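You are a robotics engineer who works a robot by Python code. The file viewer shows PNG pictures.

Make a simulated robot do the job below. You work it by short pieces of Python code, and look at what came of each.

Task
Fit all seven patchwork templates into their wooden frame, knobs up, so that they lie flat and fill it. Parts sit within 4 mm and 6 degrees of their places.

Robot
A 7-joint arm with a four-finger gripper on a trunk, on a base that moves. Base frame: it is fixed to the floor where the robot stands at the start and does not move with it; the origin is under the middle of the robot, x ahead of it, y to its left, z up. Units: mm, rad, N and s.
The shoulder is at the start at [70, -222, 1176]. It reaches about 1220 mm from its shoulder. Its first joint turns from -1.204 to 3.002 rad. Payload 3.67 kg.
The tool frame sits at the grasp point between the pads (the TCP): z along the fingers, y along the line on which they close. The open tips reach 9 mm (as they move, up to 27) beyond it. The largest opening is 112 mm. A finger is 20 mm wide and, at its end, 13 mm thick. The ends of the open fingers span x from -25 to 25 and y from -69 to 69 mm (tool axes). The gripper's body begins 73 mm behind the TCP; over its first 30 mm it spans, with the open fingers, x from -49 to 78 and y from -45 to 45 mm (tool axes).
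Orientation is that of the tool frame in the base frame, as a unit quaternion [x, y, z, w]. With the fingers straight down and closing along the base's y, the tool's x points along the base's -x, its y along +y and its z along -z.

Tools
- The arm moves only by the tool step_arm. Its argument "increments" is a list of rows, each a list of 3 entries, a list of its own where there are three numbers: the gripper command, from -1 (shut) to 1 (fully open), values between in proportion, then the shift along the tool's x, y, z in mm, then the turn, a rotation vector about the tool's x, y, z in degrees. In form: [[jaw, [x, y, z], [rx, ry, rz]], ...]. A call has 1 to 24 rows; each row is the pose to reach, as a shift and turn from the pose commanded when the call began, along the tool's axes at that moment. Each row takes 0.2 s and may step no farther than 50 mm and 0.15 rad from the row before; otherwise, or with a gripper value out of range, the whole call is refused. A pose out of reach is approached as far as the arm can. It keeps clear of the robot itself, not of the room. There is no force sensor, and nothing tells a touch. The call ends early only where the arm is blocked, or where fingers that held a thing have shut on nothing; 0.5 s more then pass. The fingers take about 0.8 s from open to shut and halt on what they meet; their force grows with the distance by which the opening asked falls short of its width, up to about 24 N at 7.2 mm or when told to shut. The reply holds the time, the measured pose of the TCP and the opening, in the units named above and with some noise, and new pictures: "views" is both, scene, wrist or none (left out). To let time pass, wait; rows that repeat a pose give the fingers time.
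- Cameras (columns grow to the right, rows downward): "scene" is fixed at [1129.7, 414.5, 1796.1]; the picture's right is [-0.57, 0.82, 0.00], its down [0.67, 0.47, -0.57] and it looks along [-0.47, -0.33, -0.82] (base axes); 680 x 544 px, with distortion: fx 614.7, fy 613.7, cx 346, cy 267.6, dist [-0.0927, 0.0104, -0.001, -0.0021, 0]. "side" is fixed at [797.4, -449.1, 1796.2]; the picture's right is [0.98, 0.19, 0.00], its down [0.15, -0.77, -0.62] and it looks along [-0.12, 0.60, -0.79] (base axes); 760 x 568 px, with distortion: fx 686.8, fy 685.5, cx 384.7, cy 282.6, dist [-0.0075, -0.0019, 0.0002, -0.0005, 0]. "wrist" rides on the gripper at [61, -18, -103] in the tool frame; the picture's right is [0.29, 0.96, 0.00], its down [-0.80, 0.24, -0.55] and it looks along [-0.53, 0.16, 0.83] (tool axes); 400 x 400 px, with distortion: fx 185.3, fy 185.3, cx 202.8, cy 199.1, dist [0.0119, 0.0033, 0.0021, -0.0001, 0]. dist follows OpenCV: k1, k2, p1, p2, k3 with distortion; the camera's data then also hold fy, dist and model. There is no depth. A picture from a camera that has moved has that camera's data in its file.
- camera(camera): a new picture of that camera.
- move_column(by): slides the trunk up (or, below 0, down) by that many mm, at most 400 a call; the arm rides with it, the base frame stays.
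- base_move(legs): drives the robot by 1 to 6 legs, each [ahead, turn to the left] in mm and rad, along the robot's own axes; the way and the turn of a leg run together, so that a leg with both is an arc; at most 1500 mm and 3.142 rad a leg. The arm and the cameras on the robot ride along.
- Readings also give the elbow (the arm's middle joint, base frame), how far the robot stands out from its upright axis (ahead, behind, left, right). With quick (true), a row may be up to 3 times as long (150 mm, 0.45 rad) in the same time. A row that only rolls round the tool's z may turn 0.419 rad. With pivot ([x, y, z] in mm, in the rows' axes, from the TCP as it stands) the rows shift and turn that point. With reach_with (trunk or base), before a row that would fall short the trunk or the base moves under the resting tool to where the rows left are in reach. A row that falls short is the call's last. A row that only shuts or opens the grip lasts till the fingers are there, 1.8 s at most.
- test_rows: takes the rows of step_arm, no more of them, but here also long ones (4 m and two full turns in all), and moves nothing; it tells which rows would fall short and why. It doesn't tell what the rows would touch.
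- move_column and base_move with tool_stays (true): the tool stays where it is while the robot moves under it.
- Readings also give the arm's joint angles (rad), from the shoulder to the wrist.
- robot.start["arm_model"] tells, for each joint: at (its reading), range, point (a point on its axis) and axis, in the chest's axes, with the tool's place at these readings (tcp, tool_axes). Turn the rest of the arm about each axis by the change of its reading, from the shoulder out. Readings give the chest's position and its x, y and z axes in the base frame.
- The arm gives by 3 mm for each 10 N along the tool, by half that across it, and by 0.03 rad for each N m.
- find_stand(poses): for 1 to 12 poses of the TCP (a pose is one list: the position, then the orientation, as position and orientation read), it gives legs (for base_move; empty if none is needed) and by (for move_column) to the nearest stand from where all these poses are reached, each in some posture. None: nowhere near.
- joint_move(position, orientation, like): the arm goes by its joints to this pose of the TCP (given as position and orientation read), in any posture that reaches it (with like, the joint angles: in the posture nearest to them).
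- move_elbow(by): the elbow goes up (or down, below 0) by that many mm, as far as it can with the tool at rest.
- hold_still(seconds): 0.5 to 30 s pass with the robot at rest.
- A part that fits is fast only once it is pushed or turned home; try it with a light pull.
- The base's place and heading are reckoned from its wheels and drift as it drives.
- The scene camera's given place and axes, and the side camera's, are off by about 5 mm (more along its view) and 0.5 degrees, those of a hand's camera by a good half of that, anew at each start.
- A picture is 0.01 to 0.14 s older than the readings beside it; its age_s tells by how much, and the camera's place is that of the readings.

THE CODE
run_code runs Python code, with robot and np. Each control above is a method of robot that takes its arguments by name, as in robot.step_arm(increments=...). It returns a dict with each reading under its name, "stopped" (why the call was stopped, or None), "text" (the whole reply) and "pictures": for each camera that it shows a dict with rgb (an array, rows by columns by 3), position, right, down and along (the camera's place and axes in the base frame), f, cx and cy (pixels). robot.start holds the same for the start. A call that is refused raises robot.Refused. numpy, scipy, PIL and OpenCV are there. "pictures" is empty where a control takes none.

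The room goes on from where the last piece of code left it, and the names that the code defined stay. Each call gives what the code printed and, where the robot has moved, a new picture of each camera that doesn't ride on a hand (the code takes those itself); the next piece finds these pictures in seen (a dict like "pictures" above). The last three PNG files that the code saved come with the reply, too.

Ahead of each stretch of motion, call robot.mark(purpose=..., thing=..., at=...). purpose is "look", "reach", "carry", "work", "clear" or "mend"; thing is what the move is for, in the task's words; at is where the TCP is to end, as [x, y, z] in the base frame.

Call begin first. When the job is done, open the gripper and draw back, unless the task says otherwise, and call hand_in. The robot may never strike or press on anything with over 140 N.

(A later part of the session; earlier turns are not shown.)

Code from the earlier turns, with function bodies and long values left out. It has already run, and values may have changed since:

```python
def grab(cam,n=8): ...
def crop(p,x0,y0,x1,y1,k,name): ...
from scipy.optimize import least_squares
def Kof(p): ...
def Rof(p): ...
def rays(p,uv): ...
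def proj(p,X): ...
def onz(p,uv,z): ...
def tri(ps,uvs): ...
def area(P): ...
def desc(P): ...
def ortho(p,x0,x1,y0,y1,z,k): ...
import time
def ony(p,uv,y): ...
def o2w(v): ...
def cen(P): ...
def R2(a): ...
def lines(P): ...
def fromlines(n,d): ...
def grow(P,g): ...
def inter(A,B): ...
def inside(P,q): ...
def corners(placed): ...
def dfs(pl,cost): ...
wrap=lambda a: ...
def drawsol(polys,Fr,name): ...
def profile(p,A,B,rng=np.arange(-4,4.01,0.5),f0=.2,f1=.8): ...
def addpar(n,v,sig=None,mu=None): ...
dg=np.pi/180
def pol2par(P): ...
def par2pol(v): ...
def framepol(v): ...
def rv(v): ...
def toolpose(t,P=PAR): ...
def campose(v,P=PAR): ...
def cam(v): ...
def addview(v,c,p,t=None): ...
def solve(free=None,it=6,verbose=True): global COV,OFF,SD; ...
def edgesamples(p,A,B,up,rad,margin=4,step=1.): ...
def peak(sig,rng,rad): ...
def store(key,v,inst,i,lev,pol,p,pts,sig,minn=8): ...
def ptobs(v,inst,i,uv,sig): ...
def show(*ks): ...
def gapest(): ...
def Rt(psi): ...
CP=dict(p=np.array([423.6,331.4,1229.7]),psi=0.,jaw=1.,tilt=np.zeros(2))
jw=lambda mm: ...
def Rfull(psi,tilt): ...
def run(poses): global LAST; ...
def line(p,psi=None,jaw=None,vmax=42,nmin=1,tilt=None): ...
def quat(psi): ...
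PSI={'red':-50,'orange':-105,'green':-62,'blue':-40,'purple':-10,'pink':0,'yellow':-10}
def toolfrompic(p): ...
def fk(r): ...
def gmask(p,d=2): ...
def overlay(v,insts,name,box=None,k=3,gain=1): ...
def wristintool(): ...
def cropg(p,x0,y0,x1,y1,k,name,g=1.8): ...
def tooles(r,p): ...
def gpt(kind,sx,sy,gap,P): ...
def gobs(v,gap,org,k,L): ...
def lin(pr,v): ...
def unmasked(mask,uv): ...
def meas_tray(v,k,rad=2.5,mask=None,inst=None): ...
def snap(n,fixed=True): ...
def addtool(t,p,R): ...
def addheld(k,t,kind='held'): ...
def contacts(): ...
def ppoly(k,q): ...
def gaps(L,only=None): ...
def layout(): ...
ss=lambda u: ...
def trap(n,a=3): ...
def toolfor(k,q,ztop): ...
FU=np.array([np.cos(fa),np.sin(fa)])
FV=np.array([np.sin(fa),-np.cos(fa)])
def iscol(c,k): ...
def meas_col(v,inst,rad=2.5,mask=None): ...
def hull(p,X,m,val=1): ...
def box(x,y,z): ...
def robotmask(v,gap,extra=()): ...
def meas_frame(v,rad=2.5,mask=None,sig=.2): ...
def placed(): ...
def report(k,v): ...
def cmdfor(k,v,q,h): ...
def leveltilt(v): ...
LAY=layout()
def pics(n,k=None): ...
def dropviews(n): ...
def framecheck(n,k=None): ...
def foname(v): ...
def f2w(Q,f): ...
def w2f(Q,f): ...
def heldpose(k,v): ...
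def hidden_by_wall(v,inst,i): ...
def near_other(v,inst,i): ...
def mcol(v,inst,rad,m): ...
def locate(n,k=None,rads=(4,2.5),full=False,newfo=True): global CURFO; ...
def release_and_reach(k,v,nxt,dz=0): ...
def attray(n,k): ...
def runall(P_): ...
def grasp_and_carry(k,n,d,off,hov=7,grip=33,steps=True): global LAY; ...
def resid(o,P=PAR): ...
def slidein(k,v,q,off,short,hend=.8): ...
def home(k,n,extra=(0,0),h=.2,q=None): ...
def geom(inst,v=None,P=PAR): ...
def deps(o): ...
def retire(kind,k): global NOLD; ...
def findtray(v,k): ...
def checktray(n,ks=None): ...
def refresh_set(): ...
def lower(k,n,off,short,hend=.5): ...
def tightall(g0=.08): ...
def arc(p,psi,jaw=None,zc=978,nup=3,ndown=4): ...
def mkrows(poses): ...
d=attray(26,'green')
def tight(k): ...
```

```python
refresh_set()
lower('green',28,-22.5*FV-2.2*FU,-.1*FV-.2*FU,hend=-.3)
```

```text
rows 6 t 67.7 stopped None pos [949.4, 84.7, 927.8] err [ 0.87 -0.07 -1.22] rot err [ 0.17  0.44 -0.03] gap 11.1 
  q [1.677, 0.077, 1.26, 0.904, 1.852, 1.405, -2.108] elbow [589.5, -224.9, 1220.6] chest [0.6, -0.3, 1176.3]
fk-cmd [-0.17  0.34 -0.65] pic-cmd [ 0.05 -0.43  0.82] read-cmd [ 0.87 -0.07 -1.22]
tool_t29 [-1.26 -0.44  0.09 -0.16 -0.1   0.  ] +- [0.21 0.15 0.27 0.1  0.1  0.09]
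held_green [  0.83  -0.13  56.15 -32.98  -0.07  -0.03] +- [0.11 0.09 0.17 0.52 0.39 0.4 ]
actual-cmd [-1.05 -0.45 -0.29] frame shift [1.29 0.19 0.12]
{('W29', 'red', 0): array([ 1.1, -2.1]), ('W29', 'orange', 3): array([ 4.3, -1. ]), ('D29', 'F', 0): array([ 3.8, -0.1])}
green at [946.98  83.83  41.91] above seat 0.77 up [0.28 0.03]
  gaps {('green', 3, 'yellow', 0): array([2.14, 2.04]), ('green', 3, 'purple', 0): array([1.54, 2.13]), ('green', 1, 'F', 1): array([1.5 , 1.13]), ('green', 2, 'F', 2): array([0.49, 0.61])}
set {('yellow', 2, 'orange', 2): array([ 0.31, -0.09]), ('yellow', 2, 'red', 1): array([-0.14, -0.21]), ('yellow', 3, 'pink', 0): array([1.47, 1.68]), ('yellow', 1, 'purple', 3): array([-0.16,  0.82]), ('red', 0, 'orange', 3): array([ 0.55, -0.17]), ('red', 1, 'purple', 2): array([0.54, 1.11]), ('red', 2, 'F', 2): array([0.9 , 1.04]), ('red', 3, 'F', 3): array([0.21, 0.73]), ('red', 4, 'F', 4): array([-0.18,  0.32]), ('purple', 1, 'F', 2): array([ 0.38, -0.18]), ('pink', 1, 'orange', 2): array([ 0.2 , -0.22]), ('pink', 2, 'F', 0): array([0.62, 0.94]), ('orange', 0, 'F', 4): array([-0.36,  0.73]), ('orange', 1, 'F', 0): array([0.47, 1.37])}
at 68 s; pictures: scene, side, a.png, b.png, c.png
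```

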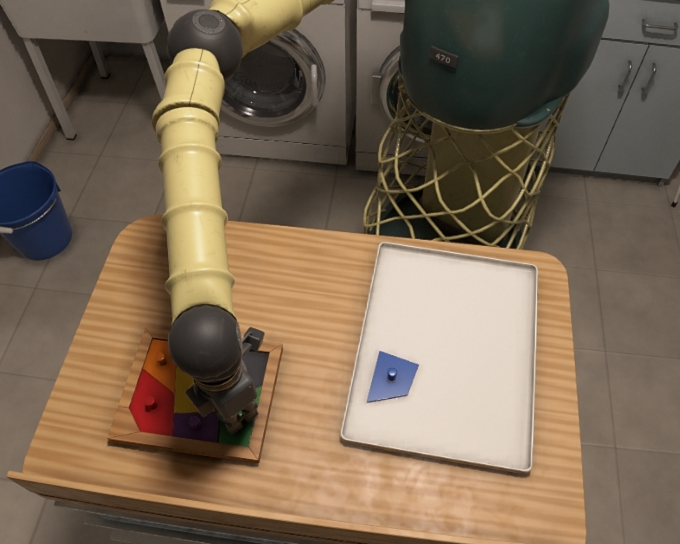

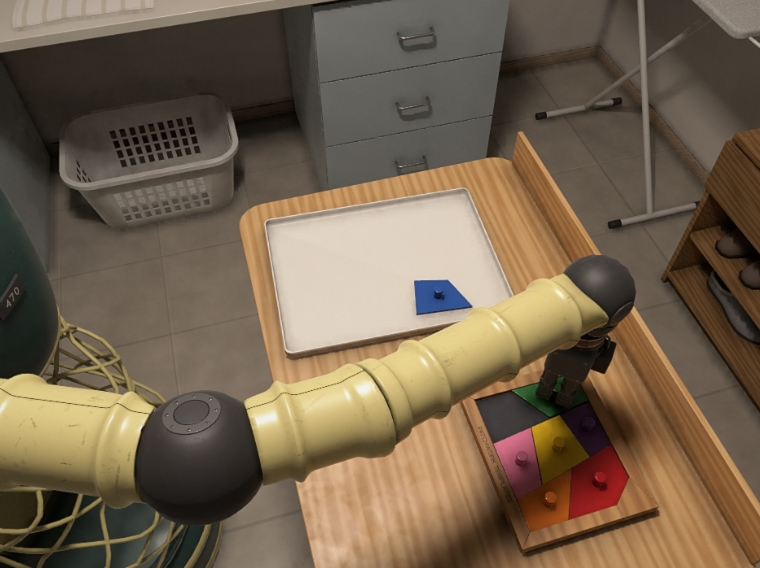

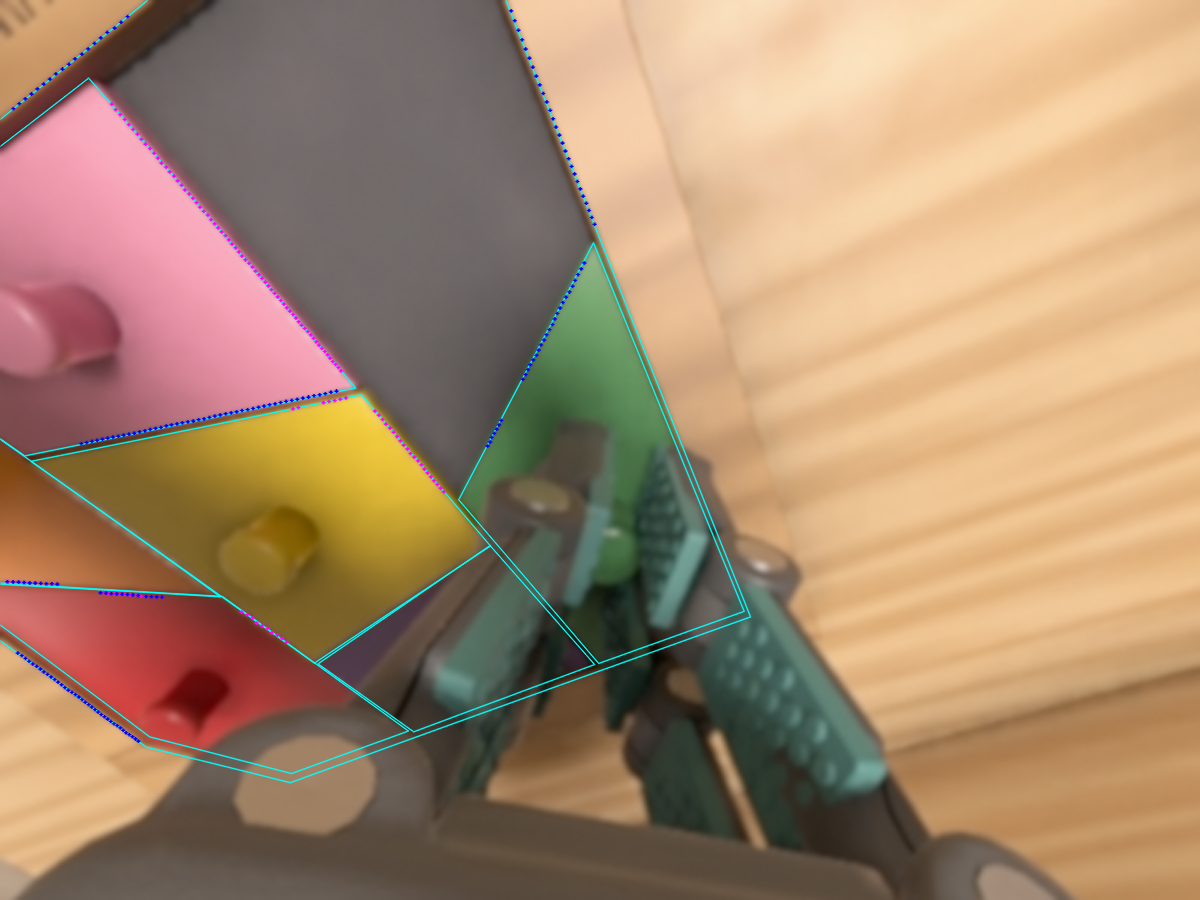

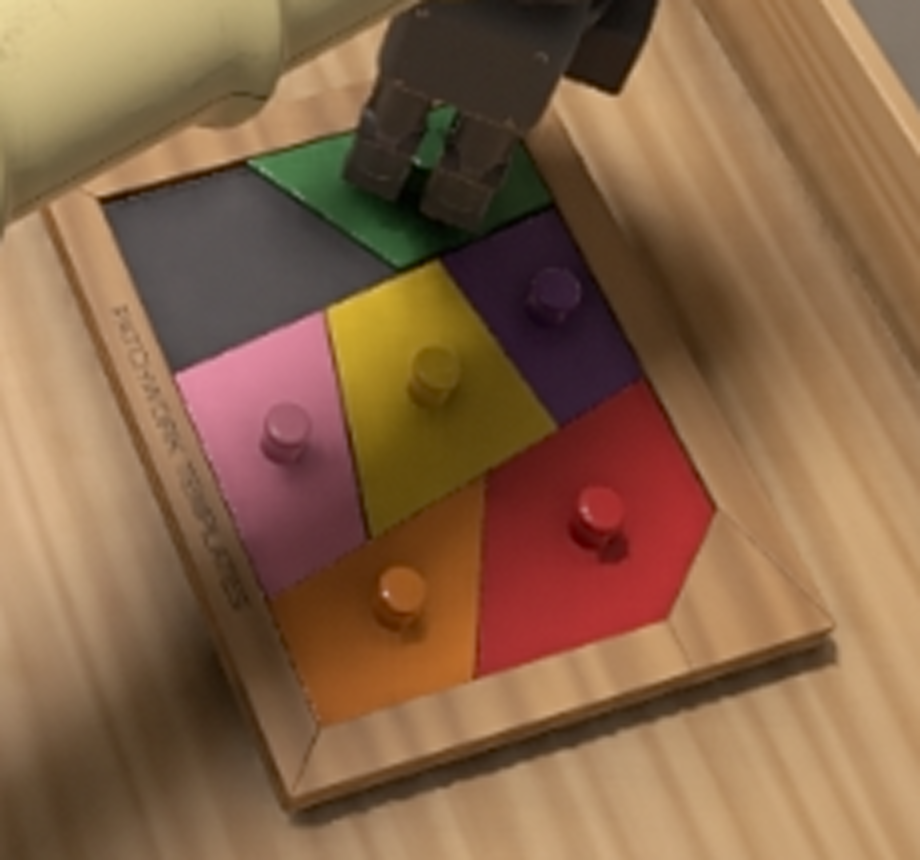

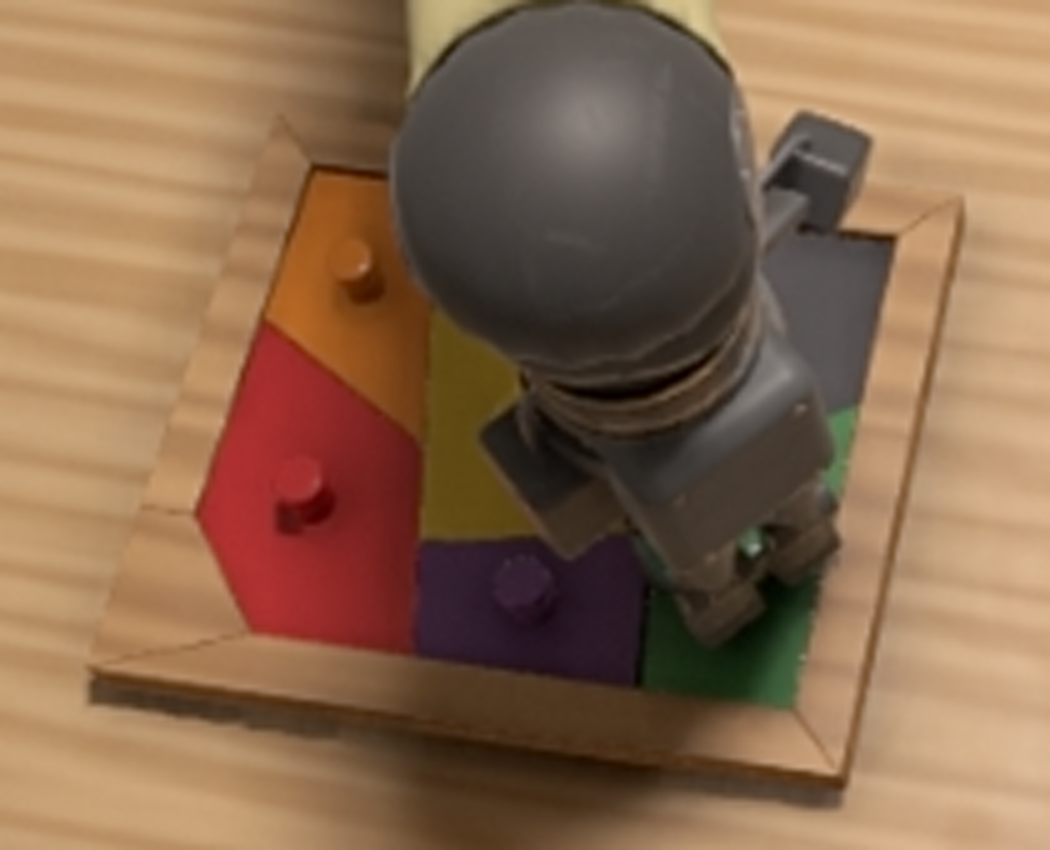

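```python
checktray(29)
PSI['blue']=-45;POFF=np.array([0,.4,.3])
release_and_reach('green','W29','blue');time.sleep(.5)
refresh_set()
snap(30);d=attray(30,'blue');q=tight('blue');print(q*[1,1,1/dg],gaps({**placed(),'blue':q},'blue'))
```

```text
tray blue [ 0.48 -0.84 -0.35] 0.4
rows 1 t 68.5 stopped None pos [949.4, 85.2, 929.4] err [0.87 0.43 0.38] rot err [0.17 0.44 0.09] gap 25.9 
  q [1.677, 0.075, 1.26, 0.897, 1.852, 1.407, -2.114] elbow [588.8, -222.9, 1219.9] chest [0.8, -0.1, 1176.3]
rows 13 t 71.5 stopped None pos [754.4, 239.0, 918.9] err [ 0.7   0.45 -0.73] rot err [-0.26 -0.02 -0.03] gap 30.0 
  q [1.78, 0.007, 1.208, 1.354, 1.861, 1.278, -1.093] elbow [583.0, -190.0, 1271.2] chest [0.7, 0.1, 1175.7]
fk-cmd [ 1.68 -0.52 -0.59] pic-cmd [ 0.27 -0.52  0.23] read-cmd [ 0.7   0.45 -0.73]
n 1078 rms 0.61 med 0.31
tool_t30 [-0.64  0.12 -0.06  0.    0.01 -0.  ] +- [0.25 0.23 0.8  0.11 0.11 0.11]
actual-cmd [ 0.32 -0.11 -0.45] frame shift [ 1.68  0.48 -0.1 ]
{('S30', 'F', 1): array([0.1, 2.3]), ('S30', 'F', 4): array([-0.4,  2.2]), ('D30', 'F', 0): array([4.5, 0.7]), ('D30', 'F', 4): array([-0.6,  2.6])}
knob-tool [ -0.3    0.5  -32.22] in tool [ 0.69  0.22 32.22]
set gaps {('green', 3, 'yellow', 0): array([1.22, 1.13]), ('green', 3, 'purple', 0): array([0.8 , 1.47]), ('green', 1, 'F', 1): array([1.79, 1.63]), ('green', 2, 'F', 2): array([-0.17,  0.04]), ('yellow', 2, 'orange', 2): array([0.21, 0.03]), ('yellow', 2, 'red', 1): array([0.06, 0.04]), ('yellow', 3, 'pink', 0): array([0.94, 1.04]), ('yellow', 1, 'purple', 3): array([0.05, 1.04]), ('red', 0, 'orange', 3): array([0.63, 0.16]), ('red', 1, 'purple', 2): array([0.45, 0.95]), ('red', 2, 'F', 2): array([1.05, 1.13]), ('red', 3, 'F', 3): array([0.48, 0.91]), ('red', 4, 'F', 4): array([0.05, 0.47]), ('purple', 1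, 'F', 2): array([ 0.36, -0.18]), ('pink', 1, 'orange', 2): array([-0.16, -0.34]), ('pink', 2, 'F', 0): array([0.78, 1.23]), ('orange', 0, 'F', 4): array([-0.05,  0.9 ]), ('orange', 1, 'F', 0): array([0.45, 1.17])}
zf [898.43   0.     0.  ] +- [0.35 0.   0.  ]
dset [-3.57] +- [0.14]
set_red [1009.    -40.64   30.57] +- [0.36 0.46 0.38]
set_orange [944.69 -80.62  82.94] +- [0.36 0.44 0.38]
set_purple [994.18  39.12 -93.49] +- [0.37 0.36 0.42]
set_yellow [952.97   0.76 -93.11] +- [0.31 0.34 0.37]
set_pink [ 904.    -29.64 -176.61] +- [0.34 0.33 0.36]
set_green [947.76  83.7   41.8 ] +- [0.42 0.32 0.39]
[882.12  39.24  14.69] {('green', 0, 'blue', 2): array([1.13, 1.27]), ('yellow', 0, 'blue', 3): array([1.3 , 1.47]), ('blue', 3, 'pink', 3): array([1.8 , 1.51]), ('blue', 0, 'F', 0): array([1.25, 1.15]), ('blue', 1, 'F', 1): array([1.35, 1.64])}
at 71 s; pictures: scene, side, a.png, b.png, c.png
```

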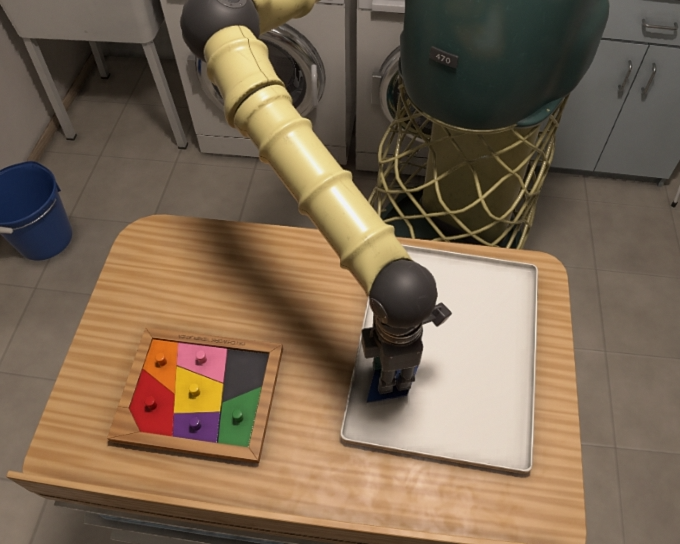

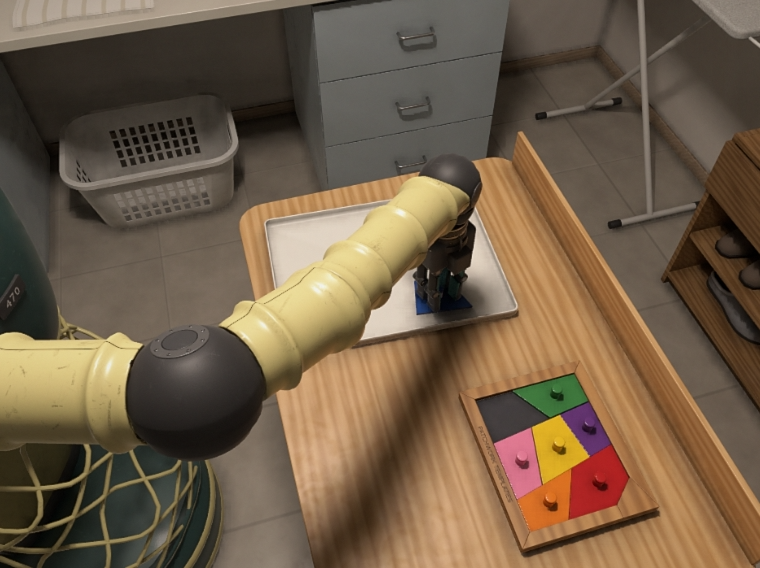

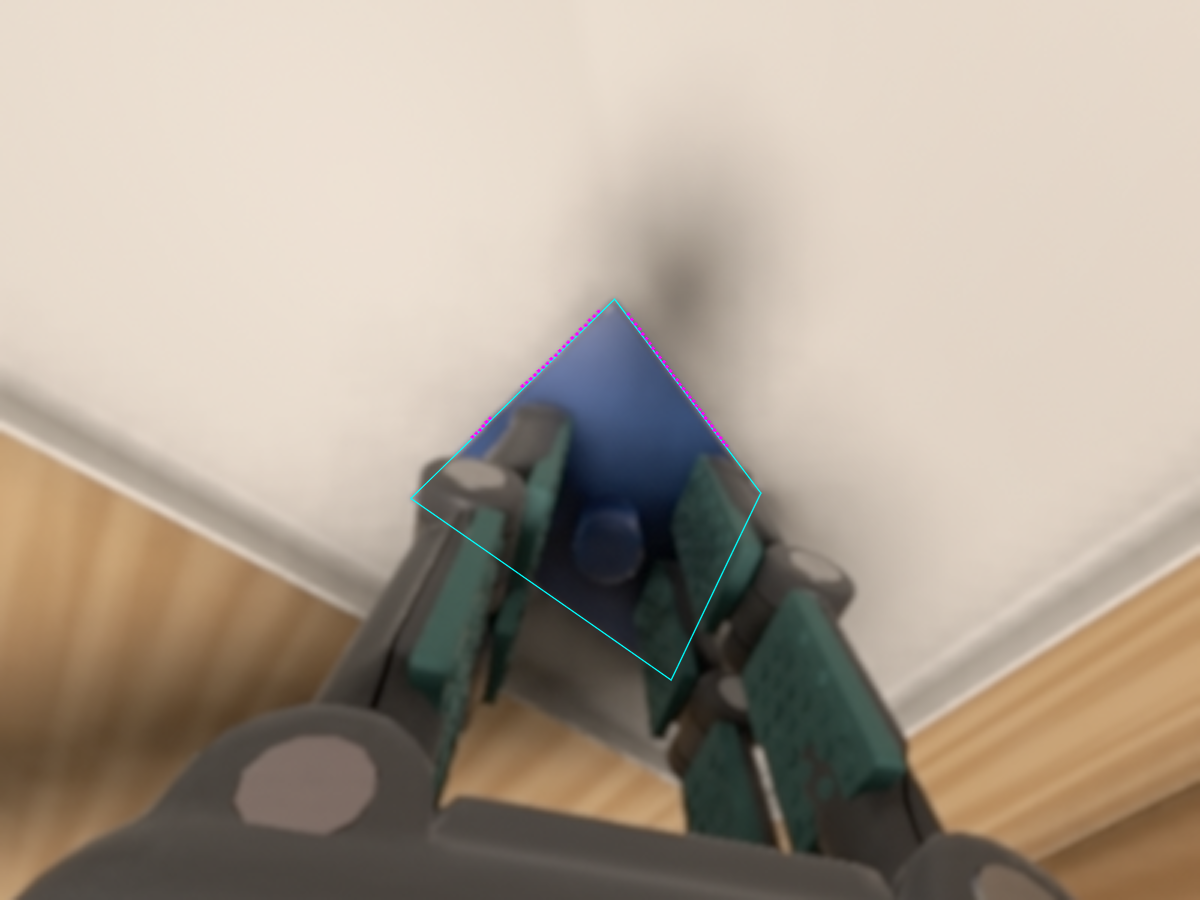

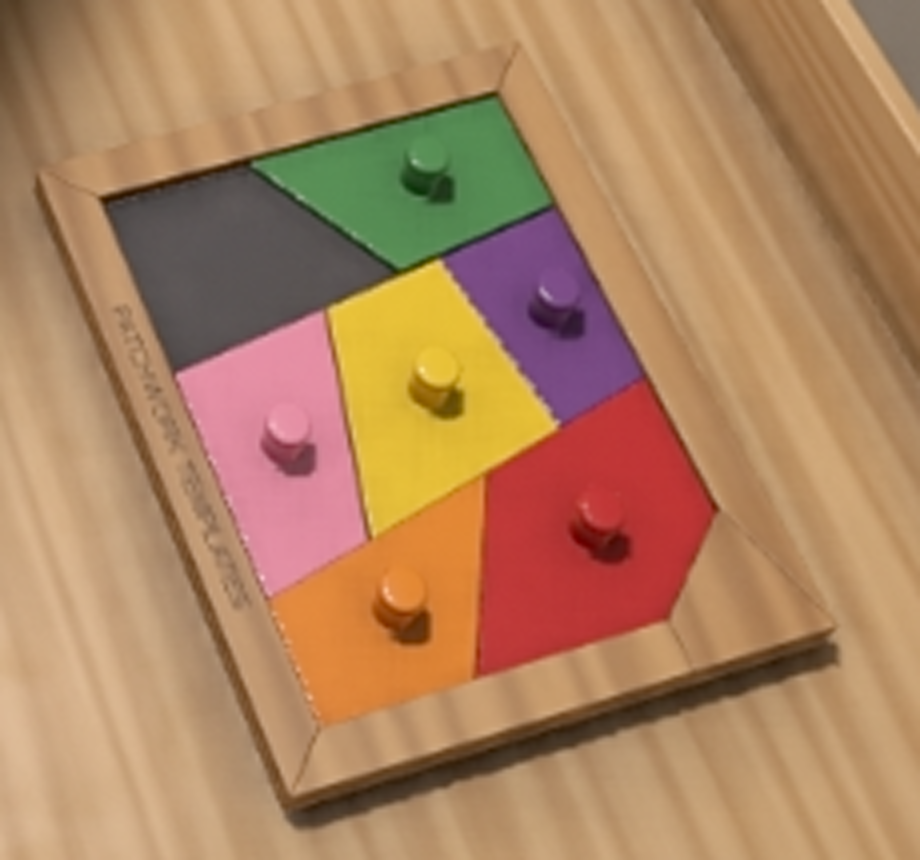

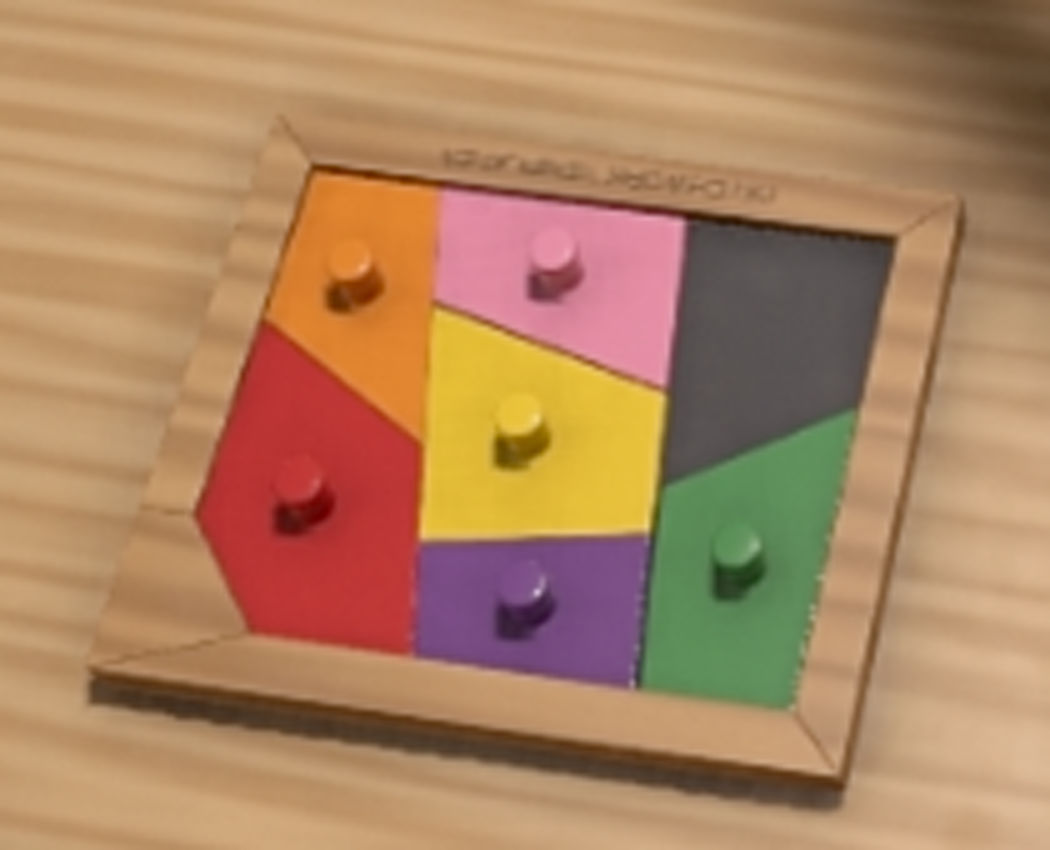

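```python
grasp_and_carry('blue',31,d,2*FV-2*FU,hov=6,grip=33.3)
```

```text
rows 2 t 72.2 stopped None pos [753.8, 237.5, 920.0] err [ 0.4  -1.54 -0.71] rot err [-0.26 -0.02 -0.03] gap 11.0 
  q [1.78, 0.005, 1.21, 1.354, 1.862, 1.278, -1.093] elbow [580.6, -192.9, 1271.2] chest [0.8, 0.1, 1175.7]
fk-cmd [ 0.79  0.99 -1.03] pic-cmd [-0.22  0.29  0.02] read-cmd [ 0.4  -1.54 -0.71]
held_blue [  0.5    0.21  43.6  -32.75  -0.06  -0.03] +- [0.09 0.08 0.19 0.61 0.39 0.4 ]
gap [0.82 0.82] rms 0.13307852098771483
rows 12 t 75.1 stopped None pos [886.7, 39.8, 940.1] err [ 0.67  0.77 -1.08] rot err [-0.11  0.03 -0.06] gap 11.0 
  q [1.754, 0.248, 1.225, 1.239, 1.84, 1.351, -1.703] elbow [577.4, -316.9, 1256.9] chest [0.9, 0.1, 1175.7]
fk-cmd [ 0.92  1.1  -0.87] pic-cmd [-0.13  2.1  -0.24] read-cmd [ 0.67  0.77 -1.08]
n 1168 rms 0.64 med 0.31
tool_t32 [-0.41 -0.5   0.35 -0.01  0.02 -0.02] +- [0.21 0.23 0.42 0.11 0.11 0.09]
held_blue [  0.45   0.14  43.63 -32.53  -0.07  -0.03] +- [0.15 0.13 0.22 0.61 0.39 0.39]
actual-cmd [ 0.12  0.8  -0.39] frame shift [ 1.7   0.49 -0.08]
{('S32', 'F', 1): array([0.8, 2.3]), ('S32', 'F', 4): array([-0.5,  1.8]), ('D32', 'F', 0): array([4.2, 0.9]), ('D32', 'F', 4): array([-0.3,  2.4]), ('D32', 'purple', 0): array([1.8, 0.6]), ('D32', 'blue', 0): array([-2.5, -2.1])}
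blue at [884.88  39.1   14.6 ] above seat 13.42 up [-0.04  0.16]
  gaps {('green', 0, 'blue', 2): array([-0.03,  0.02]), ('yellow', 0, 'blue', 3): array([-0.37, -0.33]), ('blue', 3, 'pink', 3): array([ 0.08, -0.18]), ('blue', 0, 'F', 0): array([3.6 , 3.57]), ('blue', 1, 'F', 1): array([2.68, 3.09])}
set gaps {('green', 3, 'yellow', 0): array([1.3 , 1.26]), ('green', 3, 'purple', 0): array([0.84, 1.44]), ('green', 1, 'F', 1): array([1.65, 1.52]), ('green', 2, 'F', 2): array([-0.15,  0.08]), ('yellow', 2, 'orange', 2): array([0.54, 0.17]), ('yellow', 2, 'red', 1): array([0.15, 0.06]), ('yellow', 3, 'pink', 0): array([1.08, 0.86]), ('yellow', 1, 'purple', 3): array([0.13, 0.9 ]), ('red', 0, 'orange', 3): array([0.62, 0.08]), ('red', 1, 'purple', 2): array([0.6 , 1.08]), ('red', 2, 'F', 2): array([1.09, 1.16]), ('red', 3, 'F', 3): array([0.44, 0.87]), ('red', 4, 'F', 4): array([-0.01,  0.4 ]), ('purple', 1, 'F', 2): array([ 0.29, -0.2 ]), ('pink', 1, 'orange', 2): array([ 0.18, -0.01]), ('pink', 2, 'F', 0): array([0.86, 1.43]), ('orange', 0, 'F', 4): array([-0.4 ,  0.62]), ('orange', 1, 'F', 0): array([0.26, 1.02])}
tight [882.14  39.27  14.68] {('green', 0, 'blue', 2): array([1.15, 1.29]), ('yellow', 0, 'blue', 3): array([1.36, 1.45]), ('blue', 3, 'pink', 3): array([1.8 , 1.46]), ('blue', 0, 'F', 0): array([1.28, 1.16]), ('blue', 1, 'F', 1): array([1.33, 1.66])}
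at 75 s; pictures: scene, side, a.png, b.png, c.png
```

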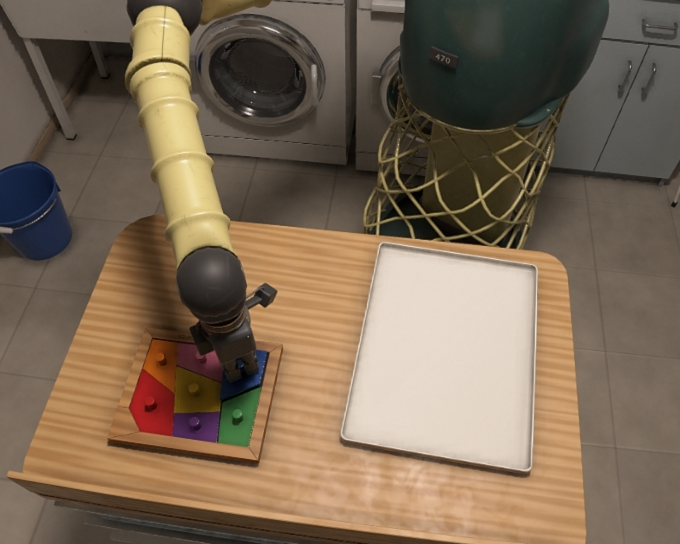

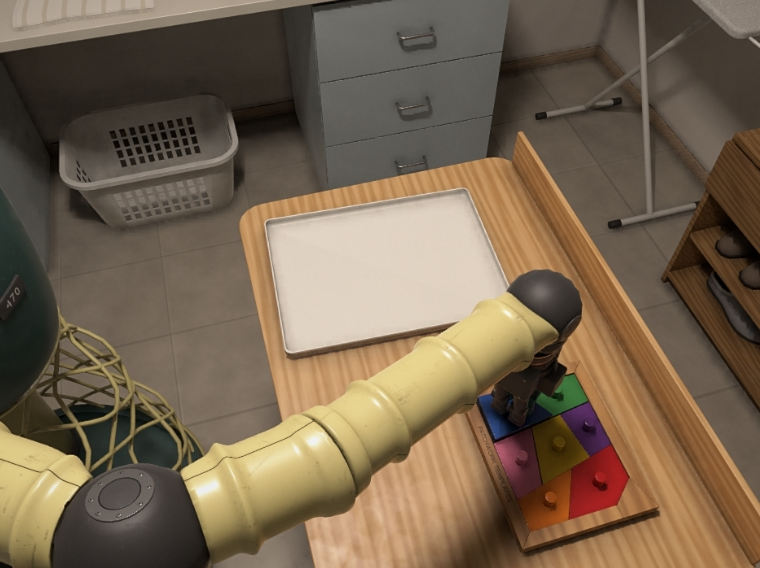

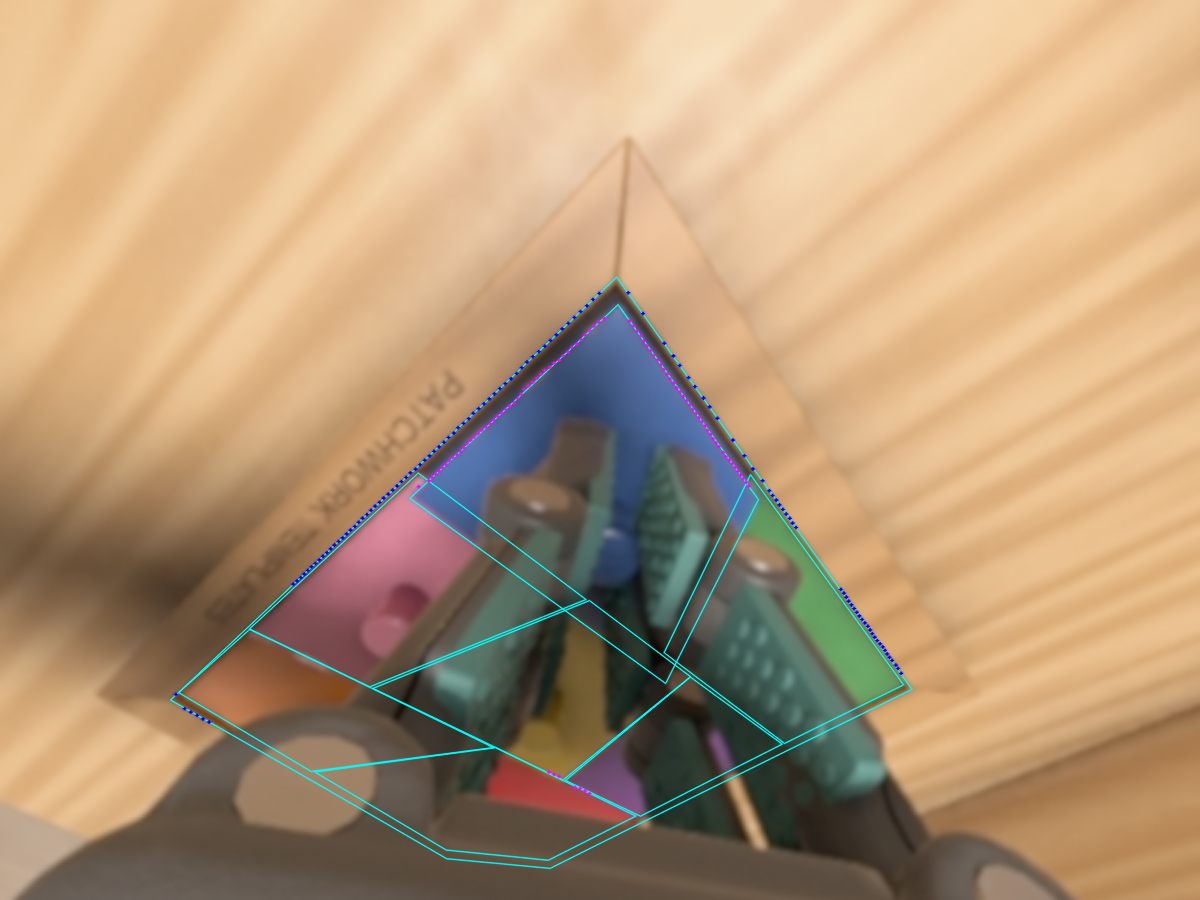

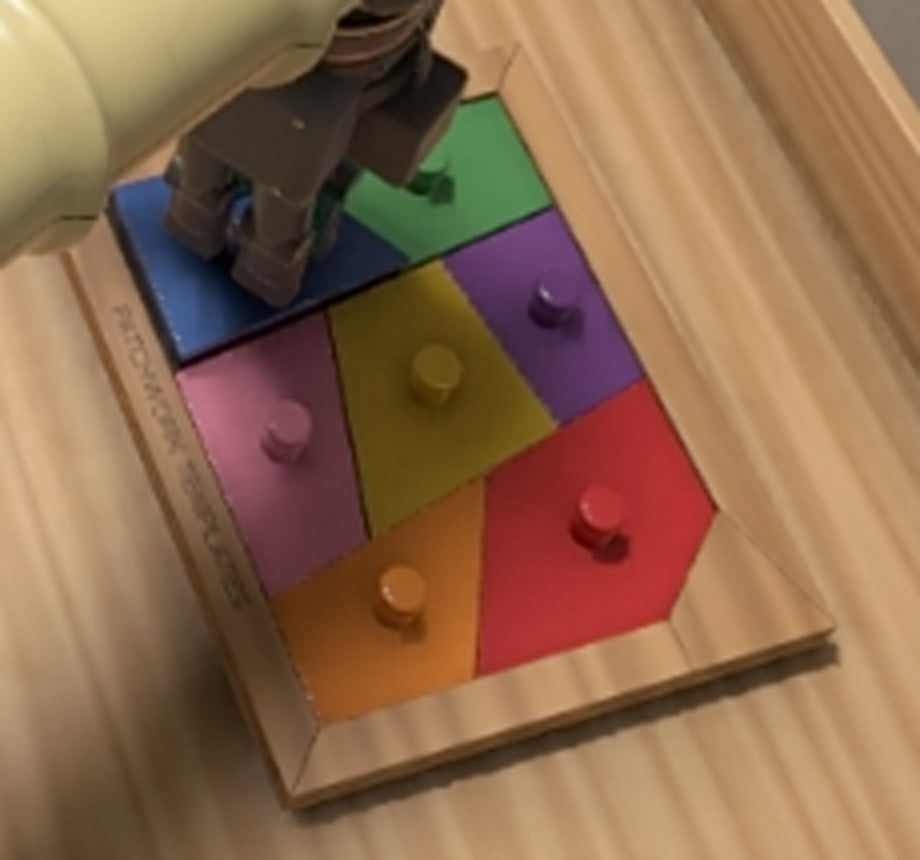

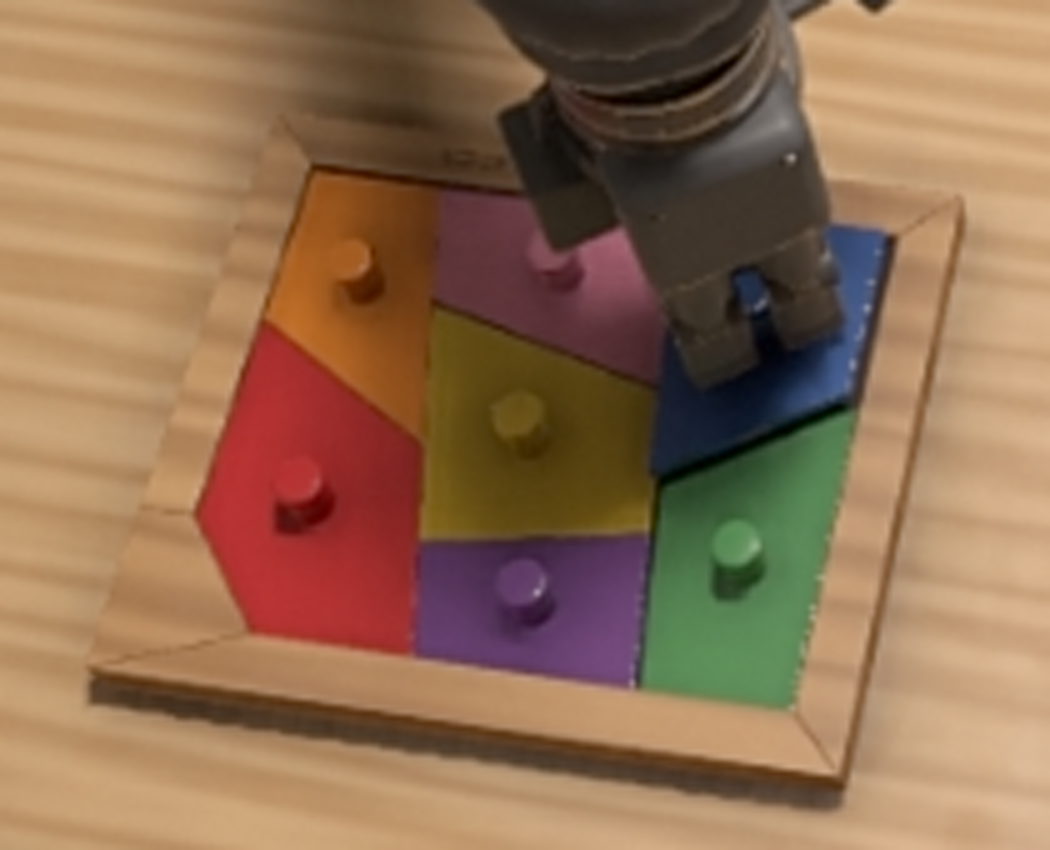

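```python
k='blue';q=tight(k);p,psi=cmdfor(k,'W32',q+np.r_[.3*FU-.3*FV,0],5.3);p0=CP['p'].copy();D=p-p0;print(D)
robot.mark(purpose='carry',thing='blue patchwork template',at=[float(x) for x in cmdfor(k,'W32',q,0)[0]])
run([(p0+D*[.2,.2,.45],psi,-1),(p0+D*[.55,.55,.88],psi,-1),(p,psi,-1)]);time.sleep(.5)
snap(33);locate(33,k);pics(33,k)
```

```text
[-3.14  0.3  -8.12]
rows 3 t 75.9 stopped None pos [883.6, 39.2, 933.1] err [ 0.71 -0.12  0.04] rot err [-0.14 -0.08 -0.14] gap 11.0 
  q [1.749, 0.251, 1.22, 1.251, 1.833, 1.34, -1.695] elbow [576.9, -315.9, 1256.6] chest [0.9, -0.2, 1175.7]
fk-cmd [ 0.93  0.82 -0.52] pic-cmd [-0.72 -0.53 -0.03] read-cmd [ 0.71 -0.12  0.04]
tool_t33 [-0.23  0.29 -0.66 -0.01 -0.01 -0.05] +- [0.18 0.21 0.67 0.11 0.11 0.1 ]
held_blue [  0.47   0.17  43.61 -32.8   -0.27  -0.09] +- [0.07 0.06 0.15 0.37 0.37 0.39]
actual-cmd [ 0.14  0.42 -0.86] frame shift [1.71 0.5  0.03]
{('S33', 'F', 2): array([ 2.2, -1. ]), ('S33', 'blue', 2): array([2.5, 2.8]), ('D33', 'F', 0): array([3.7, 3.6]), ('D33', 'F', 2): array([ 2.2, -0.6])}
blue at [881.93  39.11  14.48] above seat 4.56 up [-0.14  0.41]
  gaps {('green', 0, 'blue', 2): array([1.55, 1.5 ]), ('yellow', 0, 'blue', 3): array([1.34, 1.26]), ('blue', 3, 'pink', 3): array([1.75, 1.57]), ('blue', 0, 'F', 0): array([0.91, 1.03]), ('blue', 1, 'F', 1): array([1.25, 1.78])}
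at 76 s; pictures: scene, side, a.png, b.png, c.png
```

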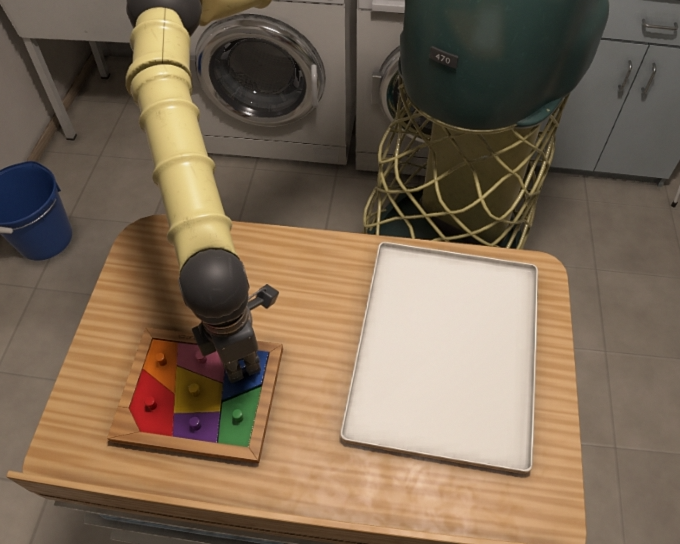

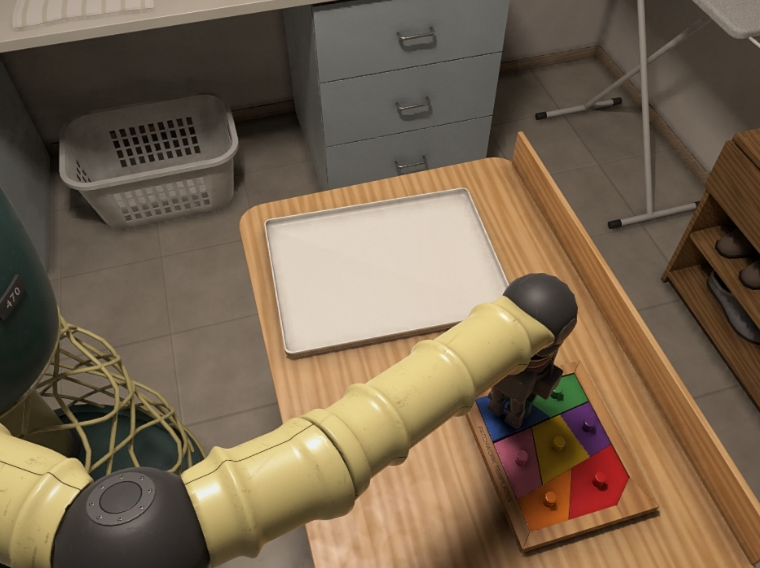

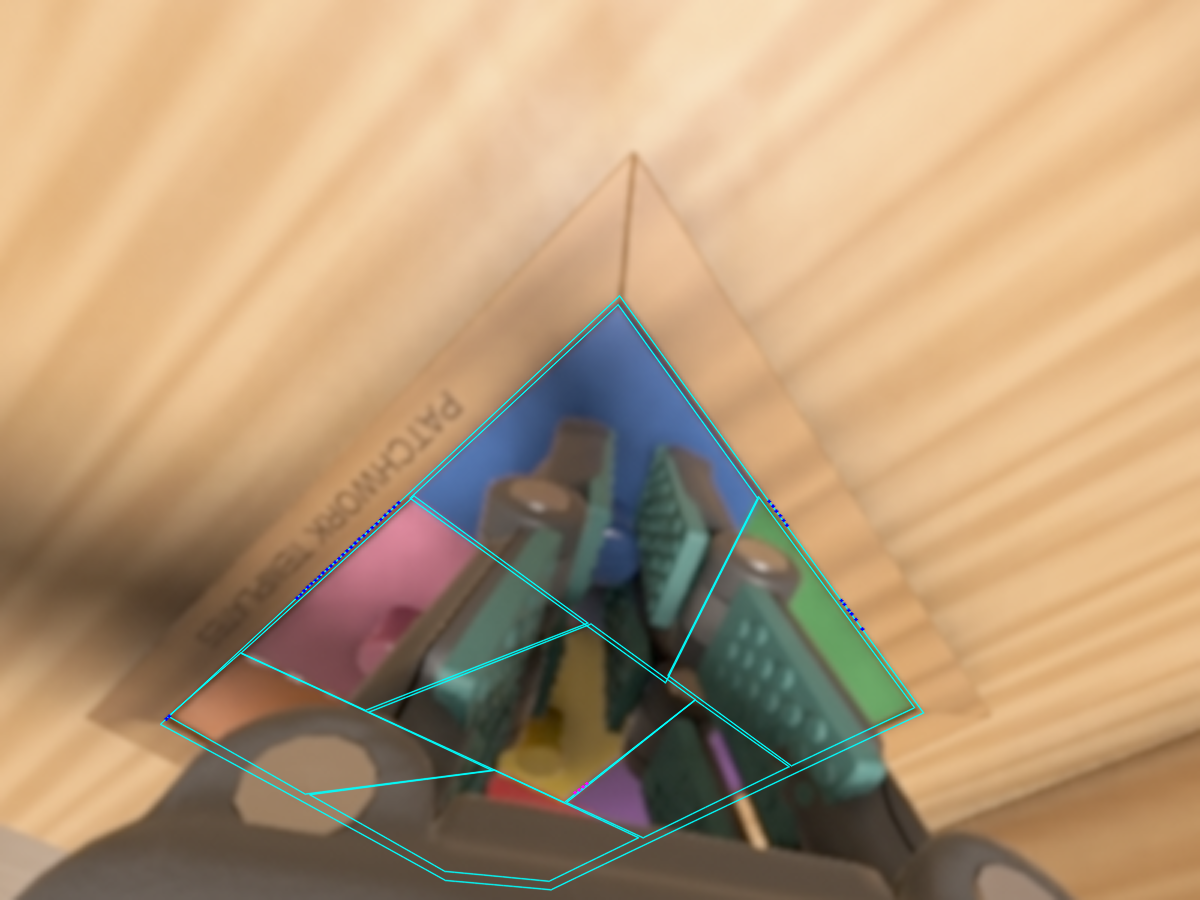

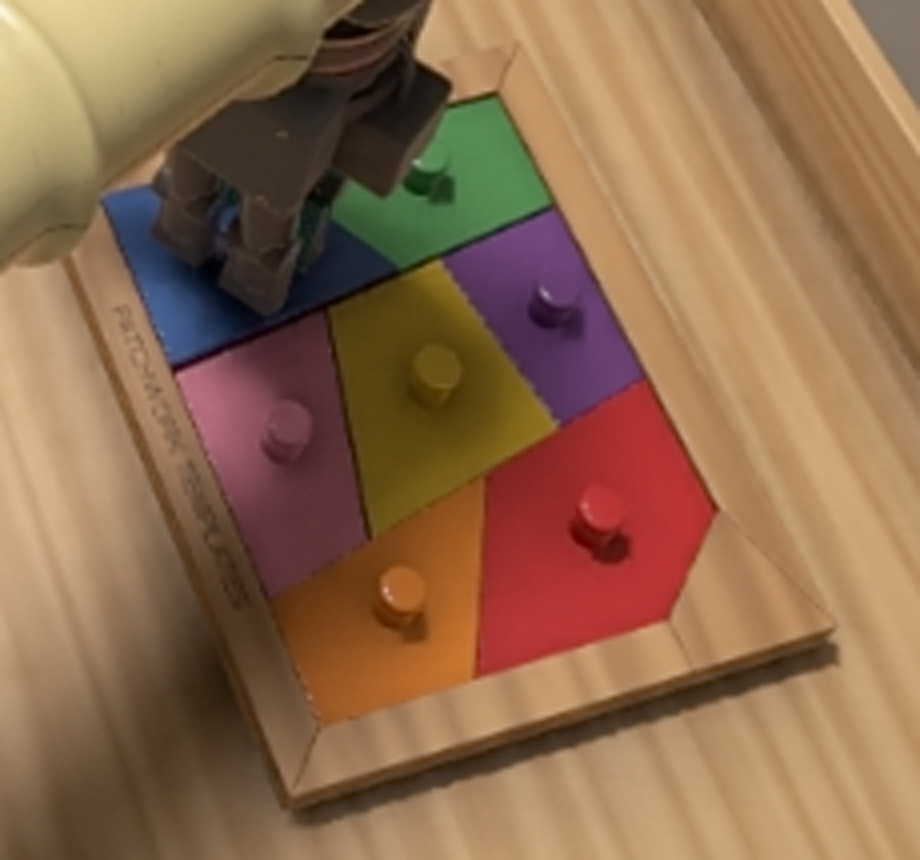

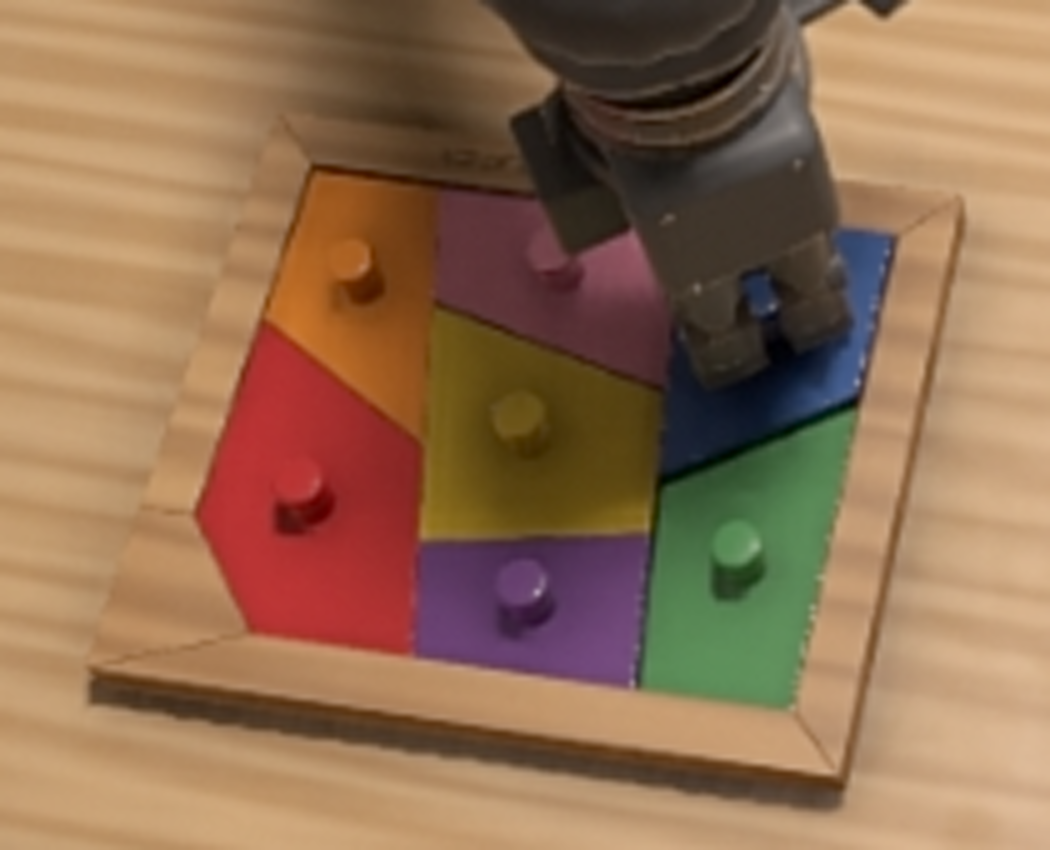

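```python
p0=CP['p'].copy();D=np.array([-.1,.1,-5.2])
robot.mark(purpose='carry',thing='blue patchwork template',at=[float(x) for x in p0+D])
run([(p0+.55*D,CP['psi']+.1,-1),(p0+D,CP['psi']+.1,-1)]);time.sleep(.5)
snap(34);locate(34,k);pics(34,k)
```

```text
rows 2 t 76.6 stopped None pos [883.8, 39.9, 927.5] err [ 1.01  0.48 -0.36] rot err [-0.11  0.03 -0.24] gap 11.0 
  q [1.744, 0.25, 1.218, 1.25, 1.831, 1.337, -1.695] elbow [577.1, -319.7, 1253.4] chest [0.8, -0.1, 1175.7]
fk-cmd [ 0.62  0.85 -0.11] pic-cmd [ 1.4   0.66 -0.16] read-cmd [ 1.01  0.48 -0.36]
tool_t34 [-0.91 -0.12 -0.42  0.    0.01 -0.  ] +- [0.19 0.2  0.72 0.11 0.11 0.1 ]
held_blue [  0.47   0.17  43.62 -32.86  -0.28  -0.09] +- [0.07 0.06 0.15 0.36 0.37 0.39]
actual-cmd [ 0.06  0.56 -0.61] frame shift [1.7  0.48 0.04]
{('S34', 'F', 2): array([ 2.4, -1. ]), ('D34', 'F', 0): array([3.5, 3.6]), ('D34', 'F', 2): array([ 2.4, -0.6])}
blue at [881.71  39.39  14.53] above seat -0.46 up [-0.01  0.41]
  gaps {('green', 0, 'blue', 2): array([1.37, 1.4 ]), ('yellow', 0, 'blue', 3): array([1.77, 1.66]), ('blue', 3, 'pink', 3): array([2.1 , 1.89]), ('blue', 0, 'F', 0): array([0.87, 0.92]), ('blue', 1, 'F', 1): array([0.93, 1.41])}
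at 77 s; pictures: scene, side, a.png, b.png, c.png
```

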